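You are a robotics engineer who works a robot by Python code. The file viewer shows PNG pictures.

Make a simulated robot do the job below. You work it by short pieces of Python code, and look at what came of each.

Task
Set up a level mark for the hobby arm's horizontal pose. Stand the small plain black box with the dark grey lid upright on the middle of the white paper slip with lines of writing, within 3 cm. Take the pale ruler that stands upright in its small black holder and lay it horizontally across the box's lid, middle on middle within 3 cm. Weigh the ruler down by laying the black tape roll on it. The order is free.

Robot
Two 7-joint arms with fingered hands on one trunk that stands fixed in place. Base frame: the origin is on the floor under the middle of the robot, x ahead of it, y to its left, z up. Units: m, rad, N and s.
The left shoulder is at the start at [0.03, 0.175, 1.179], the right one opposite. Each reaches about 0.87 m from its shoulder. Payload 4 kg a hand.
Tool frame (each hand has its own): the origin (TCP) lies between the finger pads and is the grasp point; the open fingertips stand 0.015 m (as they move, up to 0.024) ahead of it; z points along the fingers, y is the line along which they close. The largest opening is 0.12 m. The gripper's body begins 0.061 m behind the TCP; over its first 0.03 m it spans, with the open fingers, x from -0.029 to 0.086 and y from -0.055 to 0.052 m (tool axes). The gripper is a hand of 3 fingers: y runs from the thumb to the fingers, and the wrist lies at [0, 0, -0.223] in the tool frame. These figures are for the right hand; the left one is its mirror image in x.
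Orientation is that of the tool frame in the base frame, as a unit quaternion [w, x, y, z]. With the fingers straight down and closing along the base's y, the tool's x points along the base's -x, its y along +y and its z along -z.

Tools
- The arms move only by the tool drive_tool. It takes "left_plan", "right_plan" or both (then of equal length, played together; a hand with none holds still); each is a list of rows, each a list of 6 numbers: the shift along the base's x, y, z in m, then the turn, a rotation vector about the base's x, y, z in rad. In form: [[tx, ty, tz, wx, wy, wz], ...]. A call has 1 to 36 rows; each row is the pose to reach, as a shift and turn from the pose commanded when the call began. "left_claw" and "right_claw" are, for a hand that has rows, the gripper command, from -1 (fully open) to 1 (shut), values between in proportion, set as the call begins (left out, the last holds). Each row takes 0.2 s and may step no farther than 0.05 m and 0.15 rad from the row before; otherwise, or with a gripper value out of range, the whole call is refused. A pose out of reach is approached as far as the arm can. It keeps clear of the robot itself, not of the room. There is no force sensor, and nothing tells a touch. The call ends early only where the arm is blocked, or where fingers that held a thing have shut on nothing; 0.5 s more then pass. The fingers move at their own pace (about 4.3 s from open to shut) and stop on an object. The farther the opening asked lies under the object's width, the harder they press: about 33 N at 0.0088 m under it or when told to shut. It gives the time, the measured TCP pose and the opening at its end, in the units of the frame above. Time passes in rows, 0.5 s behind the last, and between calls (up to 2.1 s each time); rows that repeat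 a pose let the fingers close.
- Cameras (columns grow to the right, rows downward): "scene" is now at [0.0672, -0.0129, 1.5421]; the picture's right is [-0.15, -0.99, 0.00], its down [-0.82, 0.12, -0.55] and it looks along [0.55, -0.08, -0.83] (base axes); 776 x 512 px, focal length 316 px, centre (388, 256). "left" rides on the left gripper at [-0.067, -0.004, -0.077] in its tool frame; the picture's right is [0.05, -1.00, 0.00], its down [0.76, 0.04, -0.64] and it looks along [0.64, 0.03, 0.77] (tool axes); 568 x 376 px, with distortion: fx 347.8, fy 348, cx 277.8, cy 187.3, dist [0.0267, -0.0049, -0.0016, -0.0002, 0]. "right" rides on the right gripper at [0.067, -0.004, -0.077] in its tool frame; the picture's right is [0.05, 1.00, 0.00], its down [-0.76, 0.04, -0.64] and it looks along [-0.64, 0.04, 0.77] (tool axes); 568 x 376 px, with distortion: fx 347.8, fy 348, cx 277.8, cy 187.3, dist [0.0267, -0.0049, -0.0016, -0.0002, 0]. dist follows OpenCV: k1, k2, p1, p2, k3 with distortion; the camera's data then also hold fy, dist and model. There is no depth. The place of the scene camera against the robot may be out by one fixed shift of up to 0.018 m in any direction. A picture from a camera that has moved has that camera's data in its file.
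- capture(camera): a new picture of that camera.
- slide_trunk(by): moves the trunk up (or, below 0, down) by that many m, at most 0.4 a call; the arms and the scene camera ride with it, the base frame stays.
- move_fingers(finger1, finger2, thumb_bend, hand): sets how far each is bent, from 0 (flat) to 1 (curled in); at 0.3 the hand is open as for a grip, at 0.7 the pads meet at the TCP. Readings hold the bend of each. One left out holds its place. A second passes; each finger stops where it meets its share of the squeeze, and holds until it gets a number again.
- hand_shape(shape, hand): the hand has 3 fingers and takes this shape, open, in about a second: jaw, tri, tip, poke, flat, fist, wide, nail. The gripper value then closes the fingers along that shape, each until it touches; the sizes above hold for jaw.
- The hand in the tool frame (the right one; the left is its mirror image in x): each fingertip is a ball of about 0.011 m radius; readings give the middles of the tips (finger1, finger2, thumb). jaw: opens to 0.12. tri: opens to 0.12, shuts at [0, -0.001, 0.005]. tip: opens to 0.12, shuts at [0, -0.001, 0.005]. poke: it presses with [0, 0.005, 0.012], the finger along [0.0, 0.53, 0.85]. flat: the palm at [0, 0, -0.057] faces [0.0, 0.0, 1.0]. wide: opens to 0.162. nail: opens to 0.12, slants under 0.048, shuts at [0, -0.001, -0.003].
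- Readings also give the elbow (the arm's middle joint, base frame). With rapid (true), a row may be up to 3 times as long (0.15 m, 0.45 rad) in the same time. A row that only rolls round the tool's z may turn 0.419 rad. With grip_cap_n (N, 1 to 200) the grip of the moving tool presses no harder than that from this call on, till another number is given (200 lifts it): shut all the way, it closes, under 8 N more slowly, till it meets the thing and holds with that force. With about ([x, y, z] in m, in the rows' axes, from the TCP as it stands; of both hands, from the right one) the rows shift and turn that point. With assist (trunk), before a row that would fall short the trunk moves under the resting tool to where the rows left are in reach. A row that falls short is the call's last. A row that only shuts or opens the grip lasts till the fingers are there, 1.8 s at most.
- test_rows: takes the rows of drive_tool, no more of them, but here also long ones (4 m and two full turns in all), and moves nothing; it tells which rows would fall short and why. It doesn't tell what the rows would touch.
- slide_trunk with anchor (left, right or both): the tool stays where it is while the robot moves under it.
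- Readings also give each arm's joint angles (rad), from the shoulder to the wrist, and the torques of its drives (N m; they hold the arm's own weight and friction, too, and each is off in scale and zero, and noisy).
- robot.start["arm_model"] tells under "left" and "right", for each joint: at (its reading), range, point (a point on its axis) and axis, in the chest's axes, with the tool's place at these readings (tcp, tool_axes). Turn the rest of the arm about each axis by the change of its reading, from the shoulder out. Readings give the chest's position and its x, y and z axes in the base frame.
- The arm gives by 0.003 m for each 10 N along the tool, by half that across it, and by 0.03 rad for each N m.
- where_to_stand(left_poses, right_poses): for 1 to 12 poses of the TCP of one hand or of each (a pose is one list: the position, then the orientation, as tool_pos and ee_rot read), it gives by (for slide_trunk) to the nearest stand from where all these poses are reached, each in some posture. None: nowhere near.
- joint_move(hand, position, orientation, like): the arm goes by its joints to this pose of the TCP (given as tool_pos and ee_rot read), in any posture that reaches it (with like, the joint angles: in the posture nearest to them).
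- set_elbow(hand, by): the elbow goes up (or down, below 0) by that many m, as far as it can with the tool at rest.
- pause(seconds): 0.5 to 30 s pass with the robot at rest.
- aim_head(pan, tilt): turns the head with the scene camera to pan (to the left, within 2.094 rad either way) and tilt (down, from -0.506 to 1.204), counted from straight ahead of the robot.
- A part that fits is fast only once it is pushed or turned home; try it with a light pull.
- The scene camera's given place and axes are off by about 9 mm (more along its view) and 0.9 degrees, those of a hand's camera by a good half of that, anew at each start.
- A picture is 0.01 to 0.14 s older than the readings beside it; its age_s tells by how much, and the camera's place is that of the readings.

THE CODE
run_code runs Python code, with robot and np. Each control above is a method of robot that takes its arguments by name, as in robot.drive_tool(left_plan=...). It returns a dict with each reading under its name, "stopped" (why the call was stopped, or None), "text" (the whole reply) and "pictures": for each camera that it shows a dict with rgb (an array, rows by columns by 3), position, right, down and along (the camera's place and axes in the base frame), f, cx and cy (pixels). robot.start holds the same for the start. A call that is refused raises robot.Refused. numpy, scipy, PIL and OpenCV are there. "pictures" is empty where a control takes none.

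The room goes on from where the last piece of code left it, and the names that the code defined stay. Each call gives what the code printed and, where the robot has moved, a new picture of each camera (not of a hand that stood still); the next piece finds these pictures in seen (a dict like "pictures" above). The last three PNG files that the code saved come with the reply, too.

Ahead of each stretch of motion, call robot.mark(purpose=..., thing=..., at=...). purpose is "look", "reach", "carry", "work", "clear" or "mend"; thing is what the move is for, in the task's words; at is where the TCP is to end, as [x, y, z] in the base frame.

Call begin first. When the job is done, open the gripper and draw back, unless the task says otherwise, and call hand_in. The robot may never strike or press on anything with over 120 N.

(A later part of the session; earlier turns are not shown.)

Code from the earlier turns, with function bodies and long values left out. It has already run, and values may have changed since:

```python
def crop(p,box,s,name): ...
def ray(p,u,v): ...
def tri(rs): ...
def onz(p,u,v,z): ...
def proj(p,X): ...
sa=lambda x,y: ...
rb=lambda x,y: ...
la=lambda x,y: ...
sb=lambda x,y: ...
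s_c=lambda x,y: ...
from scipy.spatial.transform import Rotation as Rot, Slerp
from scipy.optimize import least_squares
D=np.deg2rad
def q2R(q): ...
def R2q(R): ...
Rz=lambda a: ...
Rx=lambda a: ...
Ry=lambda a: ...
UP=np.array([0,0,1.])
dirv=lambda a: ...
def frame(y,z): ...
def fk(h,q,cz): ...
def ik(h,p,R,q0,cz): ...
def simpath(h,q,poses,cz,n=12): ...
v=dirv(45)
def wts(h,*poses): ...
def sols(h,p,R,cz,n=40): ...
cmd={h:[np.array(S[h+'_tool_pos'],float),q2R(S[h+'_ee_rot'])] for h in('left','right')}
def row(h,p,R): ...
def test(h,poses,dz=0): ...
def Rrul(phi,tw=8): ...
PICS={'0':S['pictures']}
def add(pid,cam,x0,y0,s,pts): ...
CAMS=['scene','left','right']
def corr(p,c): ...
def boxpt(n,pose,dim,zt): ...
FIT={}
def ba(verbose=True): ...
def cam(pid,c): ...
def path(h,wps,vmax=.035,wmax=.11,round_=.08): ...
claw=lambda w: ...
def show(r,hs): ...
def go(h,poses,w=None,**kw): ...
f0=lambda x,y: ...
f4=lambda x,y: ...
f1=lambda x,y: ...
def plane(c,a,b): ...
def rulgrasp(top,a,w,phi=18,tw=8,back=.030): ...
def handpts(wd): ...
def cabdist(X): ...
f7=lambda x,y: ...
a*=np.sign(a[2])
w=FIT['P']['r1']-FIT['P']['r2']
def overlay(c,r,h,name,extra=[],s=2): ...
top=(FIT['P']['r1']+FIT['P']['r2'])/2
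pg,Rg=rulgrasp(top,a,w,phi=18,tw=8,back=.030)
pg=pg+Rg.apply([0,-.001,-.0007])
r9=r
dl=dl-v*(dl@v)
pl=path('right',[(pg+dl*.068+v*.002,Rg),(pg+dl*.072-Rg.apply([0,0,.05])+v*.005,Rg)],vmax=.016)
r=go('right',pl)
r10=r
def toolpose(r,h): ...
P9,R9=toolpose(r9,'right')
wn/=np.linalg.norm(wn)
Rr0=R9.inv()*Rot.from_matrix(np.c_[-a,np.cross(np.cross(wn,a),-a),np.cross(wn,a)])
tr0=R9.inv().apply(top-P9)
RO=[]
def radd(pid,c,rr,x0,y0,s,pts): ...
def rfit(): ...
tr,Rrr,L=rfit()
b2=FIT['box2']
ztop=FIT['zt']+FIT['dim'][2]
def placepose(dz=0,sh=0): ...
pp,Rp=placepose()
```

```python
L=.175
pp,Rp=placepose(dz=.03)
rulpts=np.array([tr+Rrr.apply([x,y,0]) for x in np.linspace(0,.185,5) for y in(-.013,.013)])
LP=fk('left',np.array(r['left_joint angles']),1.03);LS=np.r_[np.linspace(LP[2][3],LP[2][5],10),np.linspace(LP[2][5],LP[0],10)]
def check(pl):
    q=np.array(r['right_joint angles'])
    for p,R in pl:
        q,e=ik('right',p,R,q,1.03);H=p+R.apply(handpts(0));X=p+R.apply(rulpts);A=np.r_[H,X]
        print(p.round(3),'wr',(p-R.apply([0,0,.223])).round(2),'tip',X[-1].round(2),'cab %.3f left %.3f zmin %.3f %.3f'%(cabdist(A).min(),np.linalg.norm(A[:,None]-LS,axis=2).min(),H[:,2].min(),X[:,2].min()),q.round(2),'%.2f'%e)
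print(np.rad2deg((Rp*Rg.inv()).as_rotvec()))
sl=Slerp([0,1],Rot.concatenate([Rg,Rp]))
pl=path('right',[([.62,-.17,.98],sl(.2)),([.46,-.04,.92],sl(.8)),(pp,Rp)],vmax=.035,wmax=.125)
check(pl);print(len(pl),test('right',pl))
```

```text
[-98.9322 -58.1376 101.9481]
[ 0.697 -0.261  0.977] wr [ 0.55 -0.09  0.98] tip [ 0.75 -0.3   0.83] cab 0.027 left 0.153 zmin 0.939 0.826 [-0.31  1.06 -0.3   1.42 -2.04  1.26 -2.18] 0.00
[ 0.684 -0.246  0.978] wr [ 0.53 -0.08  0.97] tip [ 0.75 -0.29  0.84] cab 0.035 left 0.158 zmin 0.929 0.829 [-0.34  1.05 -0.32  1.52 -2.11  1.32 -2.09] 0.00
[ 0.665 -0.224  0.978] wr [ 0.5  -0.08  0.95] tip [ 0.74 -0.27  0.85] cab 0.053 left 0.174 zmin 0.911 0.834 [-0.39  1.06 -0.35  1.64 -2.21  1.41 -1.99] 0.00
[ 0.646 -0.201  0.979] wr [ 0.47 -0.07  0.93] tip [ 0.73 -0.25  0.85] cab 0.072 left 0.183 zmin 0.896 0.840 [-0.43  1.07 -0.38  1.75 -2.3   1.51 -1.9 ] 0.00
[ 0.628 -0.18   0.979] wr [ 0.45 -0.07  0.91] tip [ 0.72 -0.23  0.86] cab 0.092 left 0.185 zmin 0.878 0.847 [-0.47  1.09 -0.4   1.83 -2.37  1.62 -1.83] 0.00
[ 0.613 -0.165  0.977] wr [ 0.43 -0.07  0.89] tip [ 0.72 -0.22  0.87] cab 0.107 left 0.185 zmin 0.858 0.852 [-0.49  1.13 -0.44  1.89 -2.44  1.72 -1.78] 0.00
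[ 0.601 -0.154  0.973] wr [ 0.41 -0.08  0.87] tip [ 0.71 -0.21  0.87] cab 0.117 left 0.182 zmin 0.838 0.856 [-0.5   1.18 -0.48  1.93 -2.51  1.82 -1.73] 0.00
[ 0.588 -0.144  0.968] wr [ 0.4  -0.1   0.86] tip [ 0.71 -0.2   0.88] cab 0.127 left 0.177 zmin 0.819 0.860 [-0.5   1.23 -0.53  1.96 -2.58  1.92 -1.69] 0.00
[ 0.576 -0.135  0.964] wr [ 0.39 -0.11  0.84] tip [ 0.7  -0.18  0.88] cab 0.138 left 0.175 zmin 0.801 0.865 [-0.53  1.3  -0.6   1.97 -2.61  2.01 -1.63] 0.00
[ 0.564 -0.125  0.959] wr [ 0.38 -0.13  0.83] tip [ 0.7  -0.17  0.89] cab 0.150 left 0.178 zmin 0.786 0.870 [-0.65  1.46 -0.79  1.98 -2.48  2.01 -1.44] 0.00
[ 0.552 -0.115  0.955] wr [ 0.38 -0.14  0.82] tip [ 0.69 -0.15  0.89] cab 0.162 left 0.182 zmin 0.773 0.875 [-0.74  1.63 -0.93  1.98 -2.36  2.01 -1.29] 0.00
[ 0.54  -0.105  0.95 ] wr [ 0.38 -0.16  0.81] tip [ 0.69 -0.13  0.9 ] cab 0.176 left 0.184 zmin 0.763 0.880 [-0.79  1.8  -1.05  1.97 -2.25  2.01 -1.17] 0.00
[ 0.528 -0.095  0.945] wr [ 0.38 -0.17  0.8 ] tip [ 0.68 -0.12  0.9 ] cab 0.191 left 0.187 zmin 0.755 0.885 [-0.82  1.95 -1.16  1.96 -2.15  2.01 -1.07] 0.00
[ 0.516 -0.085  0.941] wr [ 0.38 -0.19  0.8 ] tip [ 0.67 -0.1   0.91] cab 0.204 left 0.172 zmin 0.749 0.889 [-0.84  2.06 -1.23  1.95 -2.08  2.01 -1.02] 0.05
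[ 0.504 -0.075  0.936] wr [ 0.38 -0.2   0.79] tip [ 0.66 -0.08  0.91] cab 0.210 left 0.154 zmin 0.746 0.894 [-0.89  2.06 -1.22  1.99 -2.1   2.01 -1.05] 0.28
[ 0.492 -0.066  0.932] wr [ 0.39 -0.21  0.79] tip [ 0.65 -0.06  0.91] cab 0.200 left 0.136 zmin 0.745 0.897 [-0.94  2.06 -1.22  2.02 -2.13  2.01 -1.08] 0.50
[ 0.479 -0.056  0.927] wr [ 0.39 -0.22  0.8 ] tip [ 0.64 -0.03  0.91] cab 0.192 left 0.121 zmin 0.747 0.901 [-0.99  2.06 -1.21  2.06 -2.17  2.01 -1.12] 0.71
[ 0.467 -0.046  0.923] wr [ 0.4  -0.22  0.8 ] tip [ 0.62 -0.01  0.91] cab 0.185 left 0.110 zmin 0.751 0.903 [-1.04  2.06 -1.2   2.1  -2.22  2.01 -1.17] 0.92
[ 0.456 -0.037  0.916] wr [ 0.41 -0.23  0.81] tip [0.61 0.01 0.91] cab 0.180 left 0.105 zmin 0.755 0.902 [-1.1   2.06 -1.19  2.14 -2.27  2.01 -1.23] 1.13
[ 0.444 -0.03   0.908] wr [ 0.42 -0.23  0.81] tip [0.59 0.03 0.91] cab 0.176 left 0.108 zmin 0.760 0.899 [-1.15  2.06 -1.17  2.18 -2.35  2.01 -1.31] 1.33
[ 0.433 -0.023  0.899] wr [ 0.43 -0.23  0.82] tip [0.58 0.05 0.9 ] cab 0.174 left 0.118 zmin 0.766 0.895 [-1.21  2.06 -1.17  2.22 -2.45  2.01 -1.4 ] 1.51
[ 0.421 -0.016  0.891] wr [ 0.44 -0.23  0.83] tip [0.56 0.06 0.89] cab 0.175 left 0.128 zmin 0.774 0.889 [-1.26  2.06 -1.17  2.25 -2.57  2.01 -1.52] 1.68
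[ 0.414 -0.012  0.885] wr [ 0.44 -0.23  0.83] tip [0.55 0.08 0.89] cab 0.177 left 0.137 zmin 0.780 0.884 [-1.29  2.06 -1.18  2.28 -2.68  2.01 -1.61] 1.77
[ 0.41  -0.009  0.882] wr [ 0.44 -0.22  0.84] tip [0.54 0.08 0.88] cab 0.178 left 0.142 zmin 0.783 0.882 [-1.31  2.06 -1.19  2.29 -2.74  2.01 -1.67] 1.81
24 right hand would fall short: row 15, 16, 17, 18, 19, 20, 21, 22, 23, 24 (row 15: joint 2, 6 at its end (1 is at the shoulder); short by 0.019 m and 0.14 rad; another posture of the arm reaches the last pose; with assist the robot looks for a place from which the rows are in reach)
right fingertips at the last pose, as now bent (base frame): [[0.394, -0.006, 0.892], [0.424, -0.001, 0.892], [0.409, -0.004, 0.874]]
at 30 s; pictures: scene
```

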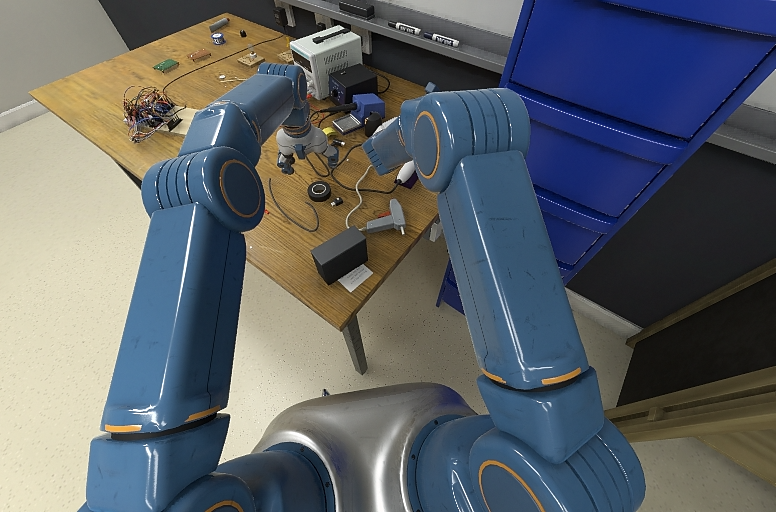

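```python
from scipy.interpolate import CubicSpline
qs=np.array(r['right_joint angles'])
qe,e=ik('right',pp,Rp,np.array([.6,1.25,.45,1.7,.8,1.3,-2.6]),1.03);print(qe,e,fk('right',qe,1.03)[2][3])
def hpr(R):
    z=R.apply([0,0,1]);az=np.rad2deg(np.arctan2(z[1],z[0]));pt=-np.rad2deg(np.arcsin(z[2]))
    ro=np.rad2deg((frame(UP,z).inv()*R).as_rotvec()[2]);return np.array([az,pt,ro])
def unhpr(x):return frame(UP,dirv(x[0])*np.cos(D(x[1]))-UP*np.sin(D(x[1])))*Rz(x[2])
h0,h1=hpr(Rg),hpr(Rp);print(h0,h1)
W0=cmd['right'][0]-Rg.apply([0,0,.223]);W1=pp-Rp.apply([0,0,.223])
def carry(pm,zm,ym=-.17):
    out=[]
    for s in np.linspace(0,1,21)[1:]:
        x=h0+(h1-h0)*s;x[1]+=pm*np.sin(np.pi*s);R=unhpr(x)
        W=CubicSpline([0,.5,1],[W0,[.46,ym,zm],W1])(s);out.append((W+R.apply([0,0,.223]),R))
    return out
pl=path('right',carry(48,1.11),vmax=.04,wmax=.13,round_=.02)
check(pl);print(len(pl),test('right',pl))
```

```text
[ 0.6211  1.1666  0.4507  1.7736  0.8215  1.2504 -2.6023] 4.4320642411496966e-05 [ 0.2979 -0.3719  1.0661]
[-51.4906   2.3214  94.7469] [ 99.2367 -11.565    1.7671]
[ 0.704 -0.266  0.978] wr [ 0.56 -0.1   0.99] tip [ 0.76 -0.3   0.83] cab 0.029 left 0.153 zmin 0.942 0.824 [-0.29  1.05 -0.28  1.39 -2.01  1.21 -2.25] 0.00
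[ 0.706 -0.26   0.98 ] wr [ 0.55 -0.1   1.01] tip [ 0.75 -0.29  0.83] cab 0.036 left 0.157 zmin 0.946 0.824 [-0.29  1.   -0.28  1.43 -2.02  1.14 -2.29] 0.00
[ 0.708 -0.251  0.981] wr [ 0.55 -0.1   1.02] tip [ 0.74 -0.27  0.83] cab 0.044 left 0.161 zmin 0.948 0.824 [-0.29  0.94 -0.26  1.48 -2.05  1.04 -2.36] 0.00
[ 0.708 -0.24   0.982] wr [ 0.54 -0.11  1.04] tip [ 0.73 -0.26  0.83] cab 0.051 left 0.162 zmin 0.946 0.824 [-0.29  0.88 -0.25  1.53 -2.06  0.94 -2.44] 0.00
[ 0.707 -0.229  0.982] wr [ 0.53 -0.12  1.05] tip [ 0.72 -0.24  0.82] cab 0.057 left 0.164 zmin 0.944 0.824 [-0.29  0.83 -0.24  1.57 -2.07  0.84 -2.53] 0.00
[ 0.703 -0.216  0.981] wr [ 0.52 -0.12  1.07] tip [ 0.7  -0.23  0.82] cab 0.064 left 0.167 zmin 0.941 0.823 [-0.29  0.79 -0.24  1.61 -2.07  0.74 -2.62] 0.00
[ 0.698 -0.204  0.98 ] wr [ 0.51 -0.13  1.08] tip [ 0.69 -0.22  0.82] cab 0.072 left 0.170 zmin 0.939 0.823 [-0.29  0.74 -0.23  1.64 -2.06  0.64 -2.72] 0.00
[ 0.691 -0.192  0.979] wr [ 0.51 -0.13  1.09] tip [ 0.67 -0.22  0.82] cab 0.079 left 0.173 zmin 0.936 0.823 [-0.3   0.71 -0.24  1.67 -2.05  0.54 -2.83] 0.00
[ 0.683 -0.18   0.977] wr [ 0.5  -0.13  1.1 ] tip [ 0.66 -0.21  0.82] cab 0.087 left 0.178 zmin 0.934 0.824 [-0.31  0.68 -0.25  1.7  -2.03  0.45 -2.94] 0.00
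[ 0.674 -0.169  0.975] wr [ 0.49 -0.14  1.1 ] tip [ 0.64 -0.21  0.82] cab 0.095 left 0.177 zmin 0.931 0.825 [-0.39  0.66 -0.36  1.72 -2.02  0.32 -3.  ] 0.00
[ 0.664 -0.158  0.973] wr [ 0.49 -0.14  1.11] tip [ 0.63 -0.21  0.83] cab 0.104 left 0.171 zmin 0.929 0.826 [-0.48  0.66 -0.48  1.75 -2.08  0.18 -3.  ] 0.00
[ 0.654 -0.148  0.971] wr [ 0.48 -0.15  1.11] tip [ 0.62 -0.21  0.83] cab 0.113 left 0.160 zmin 0.926 0.827 [-0.5   0.64 -0.51  1.77 -2.19  0.1  -3.  ] 0.00
[ 0.644 -0.138  0.968] wr [ 0.48 -0.15  1.12] tip [ 0.62 -0.21  0.83] cab 0.115 left 0.154 zmin 0.924 0.828 [-0.47  0.61 -0.48  1.79 -2.32  0.05 -3.  ] 0.00
[ 0.634 -0.129  0.966] wr [ 0.47 -0.16  1.12] tip [ 0.61 -0.21  0.83] cab 0.114 left 0.146 zmin 0.920 0.828 [-0.41  0.58 -0.4   1.82 -2.46  0.02 -3.  ] 0.00
[ 0.625 -0.12   0.963] wr [ 0.47 -0.16  1.12] tip [ 0.61 -0.2   0.83] cab 0.114 left 0.142 zmin 0.917 0.829 [-0.32  0.55 -0.29  1.84 -2.62 -0.   -3.  ] 0.00
[ 0.616 -0.112  0.96 ] wr [ 0.46 -0.17  1.11] tip [ 0.61 -0.2   0.83] cab 0.113 left 0.142 zmin 0.913 0.829 [-0.21  0.52 -0.16  1.86 -2.78 -0.01 -3.  ] 0.00
[ 0.607 -0.103  0.956] wr [ 0.46 -0.17  1.11] tip [ 0.62 -0.2   0.83] cab 0.115 left 0.143 zmin 0.908 0.828 [-0.19  0.52 -0.12  1.87 -2.86 -0.03 -3.  ] 0.09
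[ 0.599 -0.094  0.952] wr [ 0.46 -0.17  1.1 ] tip [ 0.63 -0.19  0.83] cab 0.119 left 0.143 zmin 0.904 0.828 [-0.3   0.52 -0.21  1.88 -2.86 -0.05 -3.  ] 0.28
[ 0.591 -0.084  0.949] wr [ 0.45 -0.18  1.09] tip [ 0.63 -0.18  0.83] cab 0.128 left 0.141 zmin 0.898 0.827 [-0.39  0.53 -0.28  1.91 -2.86 -0.04 -3.  ] 0.48
[ 0.583 -0.074  0.945] wr [ 0.45 -0.18  1.09] tip [ 0.64 -0.16  0.83] cab 0.141 left 0.139 zmin 0.893 0.827 [-0.48  0.54 -0.33  1.94 -2.86 -0.01 -3.  ] 0.69
[ 0.575 -0.064  0.941] wr [ 0.45 -0.19  1.08] tip [ 0.65 -0.14  0.83] cab 0.157 left 0.131 zmin 0.887 0.827 [-0.56  0.55 -0.38  1.98 -2.86  0.05 -3.  ] 0.89
[ 0.566 -0.053  0.937] wr [ 0.44 -0.19  1.06] tip [ 0.66 -0.12  0.83] cab 0.173 left 0.127 zmin 0.882 0.828 [-0.64  0.57 -0.41  2.04 -2.86  0.14 -3.  ] 1.08
[ 0.556 -0.042  0.933] wr [ 0.44 -0.19  1.05] tip [ 0.66 -0.1   0.83] cab 0.175 left 0.128 zmin 0.876 0.829 [-0.72  0.59 -0.44  2.1  -2.86  0.26 -3.  ] 1.27
[ 0.546 -0.032  0.929] wr [ 0.44 -0.2   1.04] tip [ 0.66 -0.08  0.83] cab 0.177 left 0.135 zmin 0.871 0.832 [-0.8   0.61 -0.46  2.18 -2.86  0.4  -3.  ] 1.44
[ 0.534 -0.022  0.925] wr [ 0.44 -0.2   1.02] tip [ 0.66 -0.05  0.84] cab 0.179 left 0.135 zmin 0.866 0.835 [-0.86  0.66 -0.47  2.26 -2.86  0.57 -3.  ] 1.61
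[ 0.521 -0.013  0.921] wr [ 0.44 -0.2   1.  ] tip [ 0.66 -0.03  0.84] cab 0.181 left 0.113 zmin 0.861 0.840 [-0.92  0.72 -0.47  2.34 -2.86  0.78 -3.  ] 1.77
[ 0.507 -0.006  0.917] wr [ 0.44 -0.21  0.98] tip [ 0.65 -0.    0.85] cab 0.183 left 0.095 zmin 0.856 0.845 [-0.97  0.81 -0.46  2.42 -2.86  1.02 -3.  ] 1.91
[ 0.492 -0.     0.913] wr [ 0.44 -0.21  0.96] tip [0.64 0.02 0.85] cab 0.184 left 0.084 zmin 0.852 0.851 [-0.99  0.94 -0.45  2.48 -2.86  1.29 -3.  ] 2.03
[0.476 0.003 0.909] wr [ 0.44 -0.21  0.94] tip [0.62 0.04 0.86] cab 0.185 left 0.086 zmin 0.848 0.858 [-1.12  2.06 -1.4   2.17 -2.86  2.01 -1.54] 1.08
[0.459 0.004 0.904] wr [ 0.44 -0.22  0.92] tip [0.6  0.06 0.86] cab 0.184 left 0.096 zmin 0.844 0.865 [-1.17  2.06 -1.36  2.19 -2.86  2.01 -1.58] 1.21
[0.443 0.002 0.898] wr [ 0.44 -0.22  0.89] tip [0.58 0.07 0.87] cab 0.183 left 0.107 zmin 0.833 0.871 [-1.21  2.06 -1.32  2.22 -2.86  2.01 -1.63] 1.38
[ 0.426 -0.002  0.89 ] wr [ 0.44 -0.22  0.86] tip [0.56 0.08 0.88] cab 0.181 left 0.123 zmin 0.808 0.877 [-1.25  2.06 -1.28  2.25 -2.86  2.01 -1.67] 1.59
[ 0.415 -0.007  0.885] wr [ 0.44 -0.22  0.85] tip [0.55 0.08 0.88] cab 0.179 left 0.135 zmin 0.791 0.880 [-1.29  2.06 -1.22  2.27 -2.79  2.01 -1.67] 1.74
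[ 0.41  -0.009  0.882] wr [ 0.44 -0.22  0.84] tip [0.54 0.08 0.88] cab 0.178 left 0.142 zmin 0.783 0.882 [-1.31  2.06 -1.19  2.29 -2.74  2.01 -1.67] 1.81
34 right hand would fall short: row 17, 18, 19, 20, 21, 22, 23, 24, 25, 26, 27, 28, 29, 30, 31, 32, 33, 34 (row 17: joint 5, 7 at its end (1 is at the shoulder); short by 0.004 m and 0.052 rad; another posture of the arm reaches the last pose; with assist the robot looks for a place from which the rows are in reach)
right fingertips at the last pose, as now bent (base frame): [[0.394, -0.006, 0.892], [0.424, -0.001, 0.892], [0.409, -0.004, 0.874]]
at 30 s; pictures: scene
```

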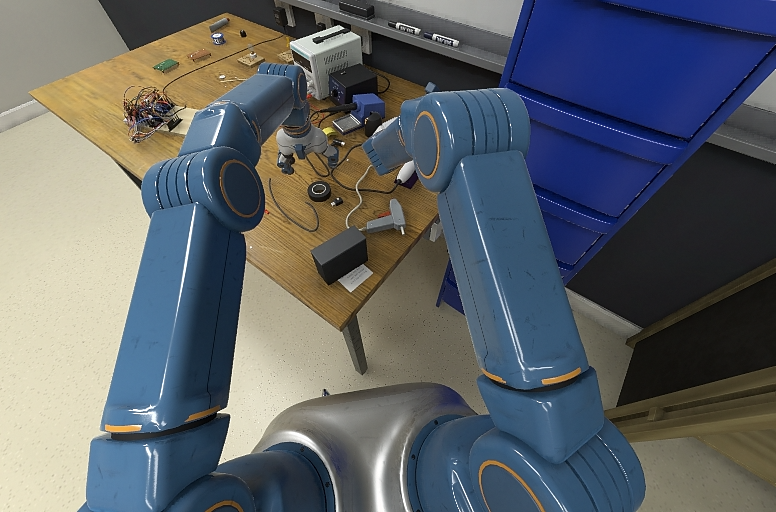

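```python
def jcarry(dm,qe=qe):
    A=fk('right',qs,1.03);B=fk('right',qe,1.03);out=[]
    e0=cmd['right'][0]-A[0];e1=pp-B[0];r0=(cmd['right'][1]*A[1].inv()).as_rotvec();r1=(Rp*B[1].inv()).as_rotvec()
    for s in np.linspace(0,1,25)[1:]:
        q=qs+(qe-qs)*s+np.array(dm)*np.sin(np.pi*s);p,R,_=fk('right',q,1.03)
        out.append((p+e0*(1-s)+e1*s,Rot.from_rotvec(r0*(1-s)+r1*s)*R))
    return out
pl=path('right',jcarry([-.15,-.50,0,.0,0,-.6,0]),vmax=.04,wmax=.14,round_=.01)
check(pl);print(len(pl),test('right',pl[:36]))
```

```text
[ 0.701 -0.272  0.975] wr [ 0.56 -0.1   0.99] tip [ 0.75 -0.3   0.83] cab 0.021 left 0.152 zmin 0.937 0.821 [-0.28  1.05 -0.27  1.37 -1.97  1.22 -2.23] 0.00
[ 0.696 -0.277  0.971] wr [ 0.56 -0.1   1.01] tip [ 0.75 -0.29  0.82] cab 0.013 left 0.154 zmin 0.931 0.816 [-0.26  1.02 -0.24  1.38 -1.91  1.19 -2.25] 0.00
[ 0.689 -0.282  0.965] wr [ 0.56 -0.11  1.03] tip [ 0.74 -0.28  0.81] cab 0.003 left 0.158 zmin 0.923 0.811 [-0.23  0.96 -0.19  1.39 -1.83  1.13 -2.26] 0.00
[ 0.682 -0.283  0.96 ] wr [ 0.56 -0.12  1.05] tip [ 0.73 -0.26  0.81] cab 0.000 left 0.163 zmin 0.916 0.810 [-0.2   0.91 -0.14  1.41 -1.74  1.08 -2.27] 0.00
[ 0.676 -0.281  0.957] wr [ 0.56 -0.13  1.07] tip [ 0.72 -0.24  0.81] cab 0.003 left 0.169 zmin 0.911 0.810 [-0.17  0.86 -0.09  1.42 -1.66  1.03 -2.28] 0.00
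[ 0.669 -0.275  0.954] wr [ 0.55 -0.13  1.08] tip [ 0.72 -0.22  0.81] cab 0.013 left 0.176 zmin 0.908 0.814 [-0.13  0.82 -0.04  1.44 -1.57  0.98 -2.29] 0.00
[ 0.663 -0.266  0.953] wr [ 0.55 -0.14  1.1 ] tip [ 0.71 -0.19  0.82] cab 0.025 left 0.185 zmin 0.907 0.823 [-0.1   0.78  0.01  1.45 -1.48  0.93 -2.3 ] 0.00
[ 0.657 -0.256  0.953] wr [ 0.55 -0.15  1.11] tip [ 0.71 -0.16  0.83] cab 0.023 left 0.198 zmin 0.907 0.834 [-0.06  0.74  0.06  1.47 -1.39  0.89 -2.3 ] 0.00
[ 0.651 -0.244  0.953] wr [ 0.54 -0.16  1.13] tip [ 0.71 -0.14  0.85] cab 0.024 left 0.194 zmin 0.909 0.848 [-0.02  0.7   0.11  1.49 -1.29  0.84 -2.3 ] 0.00
[ 0.644 -0.231  0.952] wr [ 0.54 -0.17  1.14] tip [ 0.7  -0.11  0.86] cab 0.030 left 0.171 zmin 0.912 0.863 [ 0.02  0.67  0.16  1.5  -1.19  0.8  -2.3 ] 0.00
[ 0.637 -0.217  0.95 ] wr [ 0.53 -0.17  1.14] tip [ 0.7  -0.09  0.88] cab 0.039 left 0.151 zmin 0.914 0.877 [ 0.06  0.65  0.21  1.52 -1.09  0.77 -2.29] 0.00
[ 0.627 -0.204  0.945] wr [ 0.53 -0.18  1.14] tip [ 0.69 -0.07  0.89] cab 0.051 left 0.134 zmin 0.915 0.888 [ 0.11  0.64  0.26  1.54 -0.99  0.74 -2.29] 0.00
[ 0.617 -0.19   0.937] wr [ 0.52 -0.19  1.14] tip [ 0.69 -0.06  0.89] cab 0.066 left 0.120 zmin 0.907 0.893 [ 0.16  0.64  0.31  1.56 -0.88  0.72 -2.28] 0.00
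[ 0.604 -0.177  0.925] wr [ 0.52 -0.19  1.13] tip [ 0.68 -0.04  0.89] cab 0.083 left 0.110 zmin 0.897 0.893 [ 0.21  0.64  0.36  1.57 -0.78  0.72 -2.28] 0.00
[ 0.589 -0.165  0.911] wr [ 0.52 -0.2   1.12] tip [ 0.67 -0.03  0.89] cab 0.099 left 0.102 zmin 0.886 0.888 [ 0.26  0.66  0.4   1.59 -0.68  0.72 -2.27] 0.00
[ 0.573 -0.152  0.895] wr [ 0.52 -0.2   1.11] tip [ 0.66 -0.02  0.88] cab 0.106 left 0.098 zmin 0.874 0.878 [ 0.31  0.69  0.44  1.61 -0.59  0.73 -2.26] 0.00
[ 0.556 -0.138  0.879] wr [ 0.52 -0.21  1.09] tip [ 0.65 -0.01  0.87] cab 0.106 left 0.095 zmin 0.859 0.863 [ 0.35  0.72  0.48  1.62 -0.5   0.75 -2.26] 0.00
[ 0.538 -0.125  0.865] wr [ 0.52 -0.21  1.07] tip [0.63 0.   0.85] cab 0.108 left 0.096 zmin 0.840 0.848 [ 0.4   0.75  0.51  1.64 -0.42  0.77 -2.25] 0.00
[ 0.519 -0.111  0.853] wr [ 0.52 -0.22  1.05] tip [0.62 0.01 0.84] cab 0.111 left 0.101 zmin 0.821 0.836 [ 0.44  0.79  0.55  1.65 -0.34  0.79 -2.25] 0.00
[ 0.501 -0.097  0.843] wr [ 0.51 -0.22  1.03] tip [0.6  0.02 0.84] cab 0.115 left 0.108 zmin 0.805 0.826 [ 0.49  0.84  0.58  1.66 -0.27  0.82 -2.25] 0.00
[ 0.484 -0.083  0.836] wr [ 0.51 -0.22  1.01] tip [0.59 0.04 0.83] cab 0.115 left 0.116 zmin 0.792 0.820 [ 0.53  0.88  0.61  1.67 -0.2   0.85 -2.25] 0.00
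[ 0.467 -0.07   0.831] wr [ 0.51 -0.22  0.99] tip [0.57 0.05 0.82] cab 0.118 left 0.125 zmin 0.783 0.816 [ 0.57  0.93  0.64  1.69 -0.13  0.87 -2.24] 0.00
[ 0.452 -0.057  0.831] wr [ 0.5  -0.23  0.97] tip [0.56 0.06 0.82] cab 0.122 left 0.133 zmin 0.778 0.817 [ 0.61  0.98  0.67  1.7  -0.06  0.9  -2.24] 0.00
[ 0.439 -0.045  0.832] wr [ 0.49 -0.23  0.95] tip [0.55 0.07 0.83] cab 0.129 left 0.141 zmin 0.776 0.820 [ 0.66  1.03  0.7   1.71  0.01  0.92 -2.24] 0.00
[ 0.428 -0.034  0.836] wr [ 0.49 -0.23  0.93] tip [0.54 0.08 0.83] cab 0.138 left 0.147 zmin 0.779 0.826 [ 0.7   1.09  0.72  1.72  0.07  0.94 -2.24] 0.00
[ 0.42  -0.025  0.843] wr [ 0.48 -0.23  0.91] tip [0.54 0.08 0.84] cab 0.147 left 0.151 zmin 0.784 0.834 [ 0.74  1.14  0.75  1.73  0.14  0.97 -2.24] 0.00
[ 0.413 -0.018  0.851] wr [ 0.47 -0.23  0.89] tip [0.53 0.09 0.85] cab 0.159 left 0.152 zmin 0.793 0.844 [ 0.78  1.2   0.78  1.74  0.2   0.99 -2.25] 0.00
[ 0.41  -0.012  0.861] wr [ 0.46 -0.23  0.87] tip [0.53 0.09 0.86] cab 0.171 left 0.150 zmin 0.803 0.856 [ 0.83  1.26  0.8   1.75  0.27  1.01 -2.25] 0.00
[ 0.409 -0.01   0.871] wr [ 0.45 -0.23  0.85] tip [0.54 0.09 0.87] cab 0.178 left 0.147 zmin 0.798 0.869 [ 0.87  1.32  0.83  1.76  0.33  1.02 -2.25] 0.00
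[ 0.41  -0.01   0.878] wr [ 0.45 -0.23  0.84] tip [0.54 0.08 0.88] cab 0.178 left 0.143 zmin 0.788 0.878 [ 0.9   1.36  0.85  1.77  0.37  1.03 -2.26] 0.00
[ 0.41  -0.009  0.882] wr [ 0.44 -0.22  0.84] tip [0.54 0.08 0.88] cab 0.178 left 0.142 zmin 0.783 0.882 [ 0.91  1.38  0.85  1.77  0.39  1.03 -2.26] 0.00
31 right hand would fall short: row 27, 28, 29, 30, 31 (row 27: the arm would meet the other arm; short by 0.005 m and 2.74 rad; another posture of the arm reaches the last pose; with assist the robot looks for a place from which the rows are in reach)
right fingertips at the last pose, as now bent (base frame): [[0.394, -0.006, 0.892], [0.424, -0.001, 0.892], [0.409, -0.004, 0.874]]
at 30 s; pictures: scene
```

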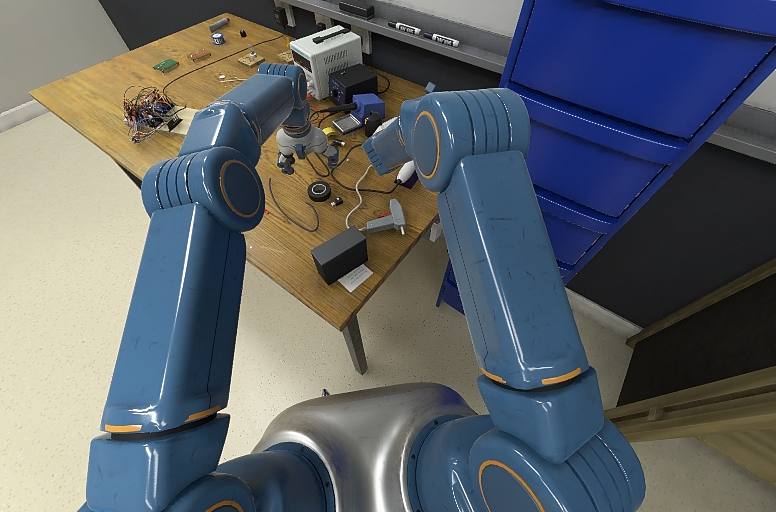

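```python
def rows(h,poses):
    out=[];prev=np.zeros(3)
    for p,R in poses:
        x=np.array(row(h,p,R));rv=x[3:];n=np.linalg.norm(rv)
        if n>1e-6:
            alt=rv*(1-2*np.pi/n)
            if np.linalg.norm(alt-prev)<np.linalg.norm(rv-prev):x[3:]=alt
        prev=x[3:].copy();out.append([float(t) for t in x])
    return out
def test(h,poses):return robot.test_rows(**{h+'_plan':rows(h,poses)})['text']
def go(h,poses,w=None,**kw):
    a={h+'_plan':rows(h,poses)}
    if w is not None:a[h+'_claw']=claw(w)
    r=robot.drive_tool(**a,**kw);cmd[h]=[np.array(poses[-1][0]),poses[-1][1]];show(r,[h])
    if r['stopped']:print(r['text'])
    return r
def boxdist(X):
    Y=Rz(-b2[2]).apply(X-[b2[0],b2[1],ztop-.044]);return np.linalg.norm(np.maximum(abs(Y)-[.055,.0225,.044],0),axis=1)
J=jcarry([-.15,-.50,0,.15,0,-.72,0])
sp=CubicSpline([0,.3,.55,.8,1],[cmd['right'][0],[.615,-.19,.978],[.535,-.13,.96],[.45,-.06,.925],pp])
ss=np.linspace(0,1,25)[1:]
pl=path('right',[(sp(s),R) for s,(p,R) in zip(ss,J)],vmax=.04,wmax=.135,round_=.01)
check(pl);print(len(pl),test('right',pl+[placepose()]))
print([(round(float(boxdist(p+R.apply(handpts(0))).min()),3),round(float(boxdist(p+R.apply(rulpts)).min()),3)) for p,R in pl[-10:]])
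```

```text
[ 0.7   -0.266  0.978] wr [ 0.56 -0.09  1.  ] tip [ 0.75 -0.29  0.83] cab 0.025 left 0.147 zmin 0.940 0.824 [-0.29  1.05 -0.27  1.37 -1.96  1.23 -2.25] 0.00
[ 0.694 -0.259  0.978] wr [ 0.56 -0.08  1.02] tip [ 0.74 -0.28  0.83] cab 0.025 left 0.140 zmin 0.939 0.823 [-0.29  1.   -0.23  1.39 -1.89  1.2  -2.28] 0.00
[ 0.684 -0.25   0.979] wr [ 0.56 -0.08  1.04] tip [ 0.73 -0.25  0.83] cab 0.028 left 0.133 zmin 0.938 0.824 [-0.28  0.94 -0.17  1.41 -1.79  1.17 -2.32] 0.00
[ 0.675 -0.241  0.98 ] wr [ 0.55 -0.08  1.07] tip [ 0.71 -0.22  0.83] cab 0.036 left 0.129 zmin 0.938 0.827 [-0.27  0.89 -0.11  1.42 -1.69  1.13 -2.36] 0.00
[ 0.665 -0.232  0.981] wr [ 0.55 -0.08  1.09] tip [ 0.7  -0.19  0.83] cab 0.046 left 0.126 zmin 0.937 0.831 [-0.24  0.83 -0.06  1.44 -1.59  1.1  -2.38] 0.00
[ 0.656 -0.223  0.981] wr [ 0.54 -0.09  1.11] tip [ 0.69 -0.16  0.84] cab 0.057 left 0.132 zmin 0.937 0.837 [-0.22  0.78 -0.    1.47 -1.5   1.06 -2.4 ] 0.00
[ 0.646 -0.215  0.981] wr [ 0.53 -0.1   1.13] tip [ 0.68 -0.14  0.85] cab 0.071 left 0.145 zmin 0.937 0.846 [-0.18  0.73  0.04  1.49 -1.41  1.01 -2.41] 0.00
[ 0.635 -0.206  0.98 ] wr [ 0.52 -0.11  1.15] tip [ 0.67 -0.11  0.86] cab 0.075 left 0.163 zmin 0.937 0.857 [-0.14  0.68  0.09  1.52 -1.31  0.96 -2.41] 0.00
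[ 0.624 -0.197  0.979] wr [ 0.52 -0.12  1.16] tip [ 0.66 -0.09  0.87] cab 0.074 left 0.156 zmin 0.938 0.869 [-0.1   0.63  0.13  1.56 -1.22  0.91 -2.4 ] 0.00
[ 0.612 -0.188  0.978] wr [ 0.51 -0.13  1.17] tip [ 0.65 -0.07  0.88] cab 0.077 left 0.140 zmin 0.939 0.882 [-0.06  0.59  0.17  1.6  -1.13  0.86 -2.39] 0.00
[ 0.6   -0.178  0.976] wr [ 0.5  -0.14  1.17] tip [ 0.64 -0.05  0.9 ] cab 0.084 left 0.125 zmin 0.941 0.896 [-0.01  0.55  0.21  1.64 -1.03  0.8  -2.37] 0.00
[ 0.586 -0.168  0.973] wr [ 0.49 -0.15  1.17] tip [ 0.64 -0.03  0.91] cab 0.096 left 0.115 zmin 0.943 0.910 [ 0.03  0.52  0.25  1.68 -0.93  0.76 -2.36] 0.00
[ 0.572 -0.158  0.97 ] wr [ 0.48 -0.16  1.17] tip [ 0.63 -0.02  0.92] cab 0.112 left 0.107 zmin 0.941 0.922 [ 0.08  0.5   0.29  1.71 -0.83  0.73 -2.34] 0.00
[ 0.558 -0.147  0.966] wr [ 0.48 -0.16  1.17] tip [ 0.62 -0.01  0.93] cab 0.129 left 0.102 zmin 0.938 0.931 [ 0.12  0.48  0.33  1.74 -0.72  0.72 -2.33] 0.00
[ 0.543 -0.136  0.962] wr [ 0.47 -0.17  1.17] tip [0.61 0.   0.94] cab 0.147 left 0.099 zmin 0.936 0.937 [ 0.16  0.47  0.36  1.75 -0.61  0.72 -2.31] 0.00
[ 0.529 -0.126  0.958] wr [ 0.47 -0.17  1.17] tip [0.61 0.01 0.94] cab 0.157 left 0.099 zmin 0.936 0.939 [ 0.19  0.48  0.4   1.76 -0.5   0.75 -2.3 ] 0.00
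[ 0.516 -0.115  0.954] wr [ 0.47 -0.18  1.16] tip [0.6  0.02 0.94] cab 0.157 left 0.099 zmin 0.933 0.938 [ 0.23  0.49  0.43  1.76 -0.4   0.78 -2.29] 0.00
[ 0.503 -0.105  0.949] wr [ 0.48 -0.18  1.16] tip [0.59 0.03 0.94] cab 0.155 left 0.100 zmin 0.929 0.933 [ 0.26  0.51  0.45  1.76 -0.3   0.82 -2.28] 0.00
[ 0.491 -0.095  0.945] wr [ 0.48 -0.19  1.15] tip [0.58 0.03 0.93] cab 0.152 left 0.103 zmin 0.917 0.928 [ 0.3   0.53  0.48  1.75 -0.21  0.86 -2.27] 0.00
[ 0.48  -0.086  0.94 ] wr [ 0.48 -0.19  1.13] tip [0.58 0.04 0.93] cab 0.149 left 0.106 zmin 0.906 0.923 [ 0.34  0.57  0.5   1.74 -0.13  0.9  -2.26] 0.00
[ 0.469 -0.077  0.935] wr [ 0.49 -0.2   1.12] tip [0.57 0.04 0.92] cab 0.143 left 0.109 zmin 0.896 0.919 [ 0.37  0.6   0.52  1.74 -0.05  0.94 -2.25] 0.00
[ 0.46  -0.069  0.931] wr [ 0.49 -0.21  1.1 ] tip [0.56 0.05 0.92] cab 0.136 left 0.113 zmin 0.886 0.915 [ 0.41  0.65  0.54  1.73  0.03  0.98 -2.25] 0.00
[ 0.451 -0.061  0.926] wr [ 0.5  -0.22  1.08] tip [0.56 0.06 0.91] cab 0.130 left 0.118 zmin 0.876 0.911 [ 0.45  0.69  0.56  1.73  0.11  1.   -2.25] 0.00
[ 0.443 -0.054  0.921] wr [ 0.5  -0.22  1.05] tip [0.55 0.06 0.91] cab 0.128 left 0.123 zmin 0.868 0.908 [ 0.5   0.75  0.58  1.73  0.18  1.03 -2.26] 0.00
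[ 0.436 -0.046  0.916] wr [ 0.5  -0.23  1.03] tip [0.55 0.07 0.91] cab 0.128 left 0.126 zmin 0.860 0.904 [ 0.54  0.8   0.6   1.73  0.25  1.05 -2.27] 0.00
[ 0.43  -0.039  0.91 ] wr [ 0.49 -0.23  1.  ] tip [0.54 0.07 0.9 ] cab 0.131 left 0.130 zmin 0.853 0.901 [ 0.58  0.87  0.62  1.74  0.31  1.07 -2.28] 0.00
[ 0.425 -0.033  0.905] wr [ 0.49 -0.24  0.97] tip [0.54 0.07 0.9 ] cab 0.138 left 0.133 zmin 0.847 0.897 [ 0.63  0.94  0.64  1.75  0.38  1.08 -2.3 ] 0.00
[ 0.42  -0.026  0.899] wr [ 0.48 -0.24  0.94] tip [0.54 0.08 0.89] cab 0.148 left 0.137 zmin 0.842 0.893 [ 0.67  1.01  0.65  1.76  0.44  1.09 -2.32] 0.00
[ 0.416 -0.02   0.894] wr [ 0.47 -0.24  0.9 ] tip [0.54 0.08 0.89] cab 0.162 left 0.139 zmin 0.837 0.890 [ 0.72  1.09  0.67  1.76  0.49  1.09 -2.35] 0.00
[ 0.413 -0.015  0.888] wr [ 0.46 -0.23  0.87] tip [0.54 0.08 0.89] cab 0.172 left 0.140 zmin 0.815 0.886 [ 0.76  1.18  0.68  1.77  0.54  1.1  -2.39] 0.00
[ 0.411 -0.011  0.884] wr [ 0.45 -0.23  0.85] tip [0.54 0.08 0.88] cab 0.176 left 0.141 zmin 0.794 0.883 [ 0.79  1.24  0.69  1.77  0.58  1.11 -2.41] 0.00
[ 0.41  -0.009  0.882] wr [ 0.44 -0.22  0.84] tip [0.54 0.08 0.88] cab 0.178 left 0.142 zmin 0.783 0.882 [ 0.8   1.27  0.69  1.77  0.59  1.11 -2.43] 0.00
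32 every row is in reach
right fingertips at the last pose, as now bent (base frame): [[0.394, -0.006, 0.862], [0.424, -0.001, 0.862], [0.409, -0.004, 0.844]]
[(0.063, 0.061), (0.046, 0.057), (0.03, 0.053), (0.014, 0.049), (0.004, 0.045), (0.002, 0.041), (0.004, 0.038), (0.004, 0.034), (0.004, 0.031), (0.004, 0.03)]
at 30 s; pictures: scene
```

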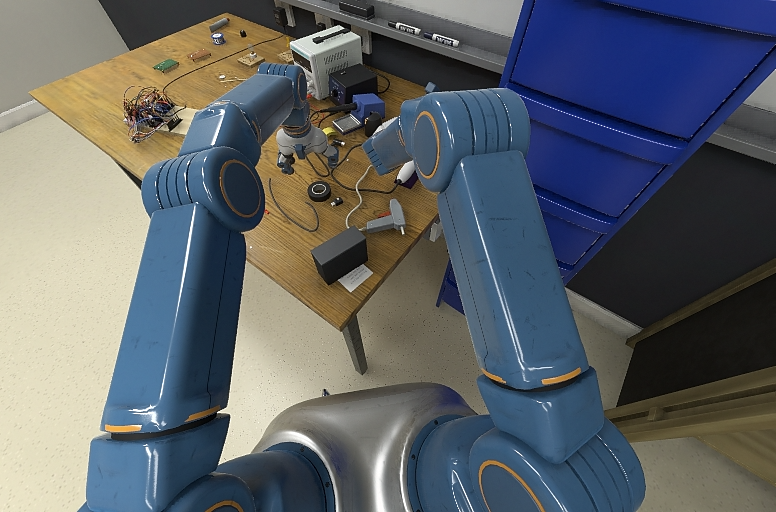

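```python
pp,Rp=placepose(dz=.04)
sp=CubicSpline([0,.3,.55,.8,1],[cmd['right'][0],[.615,-.19,.98],[.535,-.13,.968],[.447,-.06,.938],pp])
pl=path('right',[(sp(s),R) for s,(p,R) in zip(ss,J)],vmax=.04,wmax=.135,round_=.01)
HP=np.array([[x,y,z] for x in(-.032,.032) for y in(0,.055) for z in(.015,-.05)]+[[x,y,z] for x in(-.018,.018) for y in(0,-.055) for z in(.012,-.04)]+[[x,y,z] for x in(-.034,.034) for y in(-.055,0,.055) for z in(-.057,-.08,-.11)])
cl=min(boxdist(p+R.apply(HP)).min() for p,R in pl);t=test('right',pl);print(cl,t,boxdist(placepose()[0]+Rp.apply(HP)).min())
assert cl>.012 and t.startswith('every')
robot.mark(purpose="carry",thing="pale ruler",at=placepose()[0].tolist())
r=go('right',pl)
PICS['11']={k:robot.capture(camera=k)['pictures'][k] for k in CAMS};r11=r
crop(PICS['11']['right'],(170,70,390,376),4,'a.png')
crop(PICS['11']['scene'],(290,185,400,305),9,'b.png')
```

```text
0.014749337316321616 every row is in reach
right fingertips at the last pose, as now bent (base frame): [[0.394, -0.006, 0.902], [0.424, -0.001, 0.902], [0.409, -0.004, 0.884]] 0.0032850592712527745
t 37.2 stopped None chest [0.001, 0.0002, 1.0298]
right pos [0.4107, -0.0094, 0.8919] err [ 0.0008 -0.0001 -0.    ] roterr [-0.02  0.01 -0.2 ] w 0.0
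  tips [[0.0144, 0.0069, 0.0063], [-0.0152, 0.0069, 0.0069], [0.0007, -0.0111, 0.0031]] bend [0.66, 0.66, 0.7] 
  q [0.771, 1.22, 0.661, 1.805, 0.658, 1.124, -2.457] elbow [0.2782, -0.4011, 1.0381] 
  tau [-4.95, -14.02, 6.77, 0.26, 0.68, 0.94, -0.03]
at 37 s; pictures: scene, right, a.png, b.png
```

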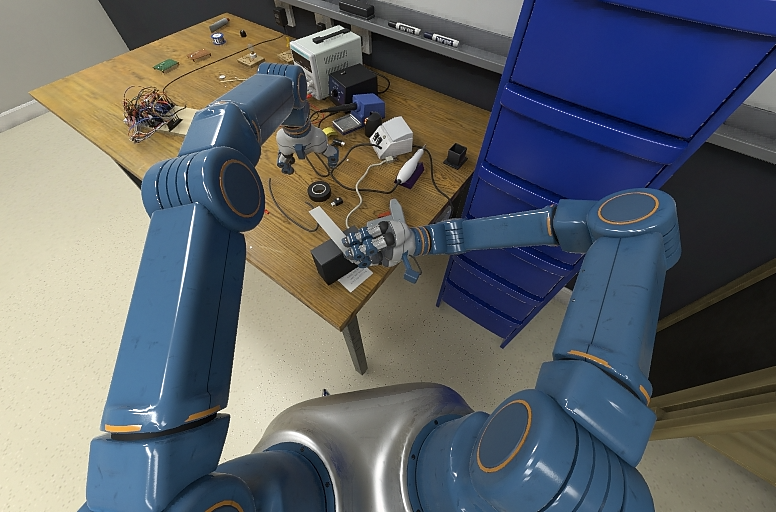

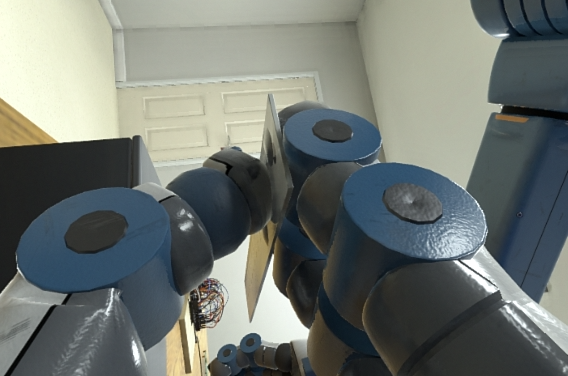

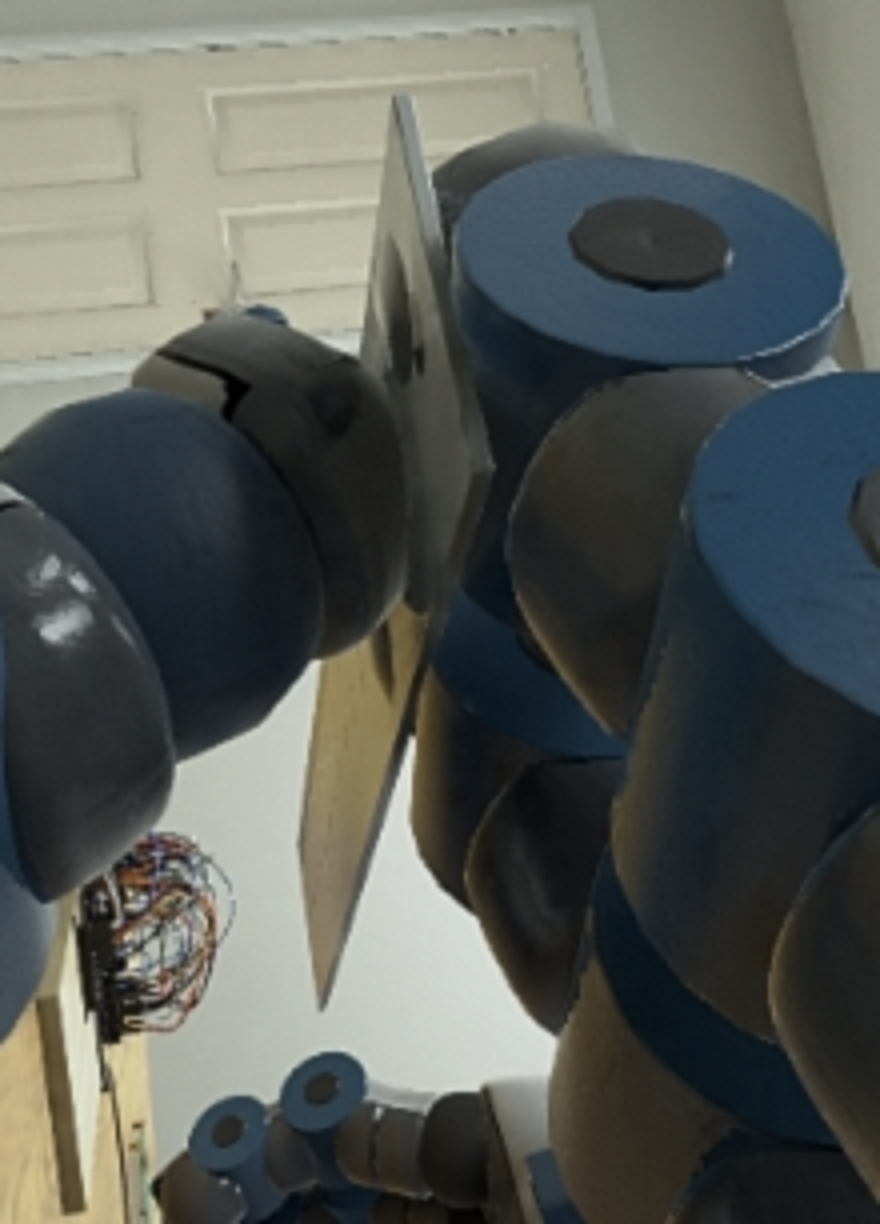

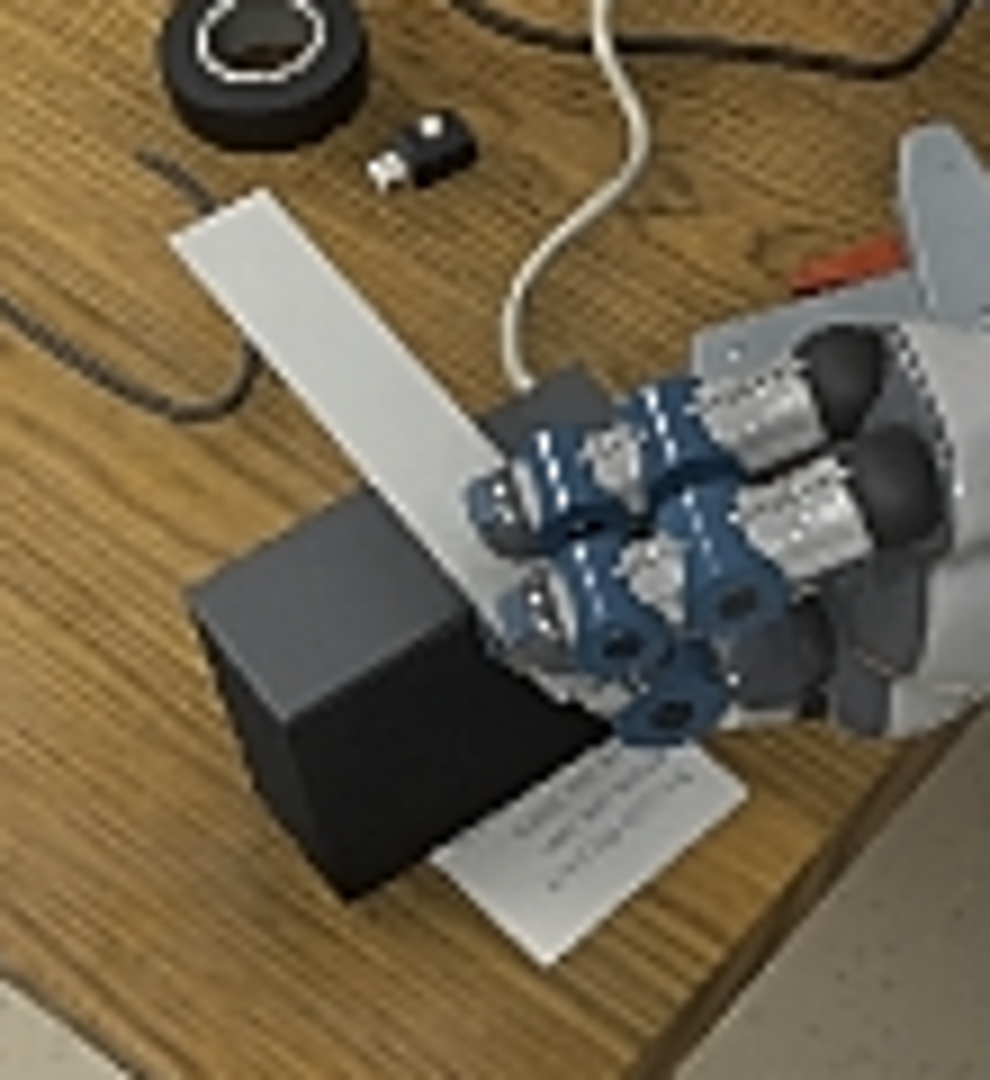

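```python
RO=[]
radd('11','right',r11,170,70,4,{(0,1):(402,96),(0,-1):(483,470),(1,-1):(322,1010),(1,1):(301,848)})
radd('11','scene',r11,290,185,9,{(1,-1):(263,186),(1,1):(167,238)})
add('11','scene',290,185,9,{'cA':(578,360),'cC':(287,721),'cD':(184,596),'cCb':(346,904),'tS2':(751,791),'tS3':(546,968)})
ba(False)
tr,Rrr,L=rfit()
P,Q=toolpose(r11,'right');print((Q*Rrr).as_matrix(),[P+Q.apply(tr+Rrr.apply([x,0,0])) for x in(0,L/2,L)],FIT['box2'])
c=cam('11','right')
for n in 'ABCD':print(n,proj(c,boxpt(n,FIT['box2'],FIT['dim'],FIT['zt'])))
crop(PICS['11']['right'],(100,110,200,210),10,'a.png')
```

```text
[ 0.0005  0.0025 -0.0015] [-3.3612  1.1697  1.875 ] [0.1715 0.0253] [-0.1  0.5 -0.1 -0.5 -0.  -0.2  0.1  0.1 -0.2  0.1  0.4 -0.3  0.3  1.6
 -1.  -0.3  0.7  1.1 -0.   1.2]
[[ 0.8697 -0.4928  0.0269]
 [ 0.4928  0.8701  0.0071]
 [-0.0269  0.0071  0.9996]] [array([ 0.3858, -0.0194,  0.8949]), array([0.4603, 0.0228, 0.8926]), array([0.5349, 0.0651, 0.8903])] [  0.4613   0.0227 -60.9084]
A [171.966  431.3116]
B [144.188  448.4149]
C [145.3705 136.008 ]
D [165.3344 187.5466]
at 37 s; pictures: a.png
```

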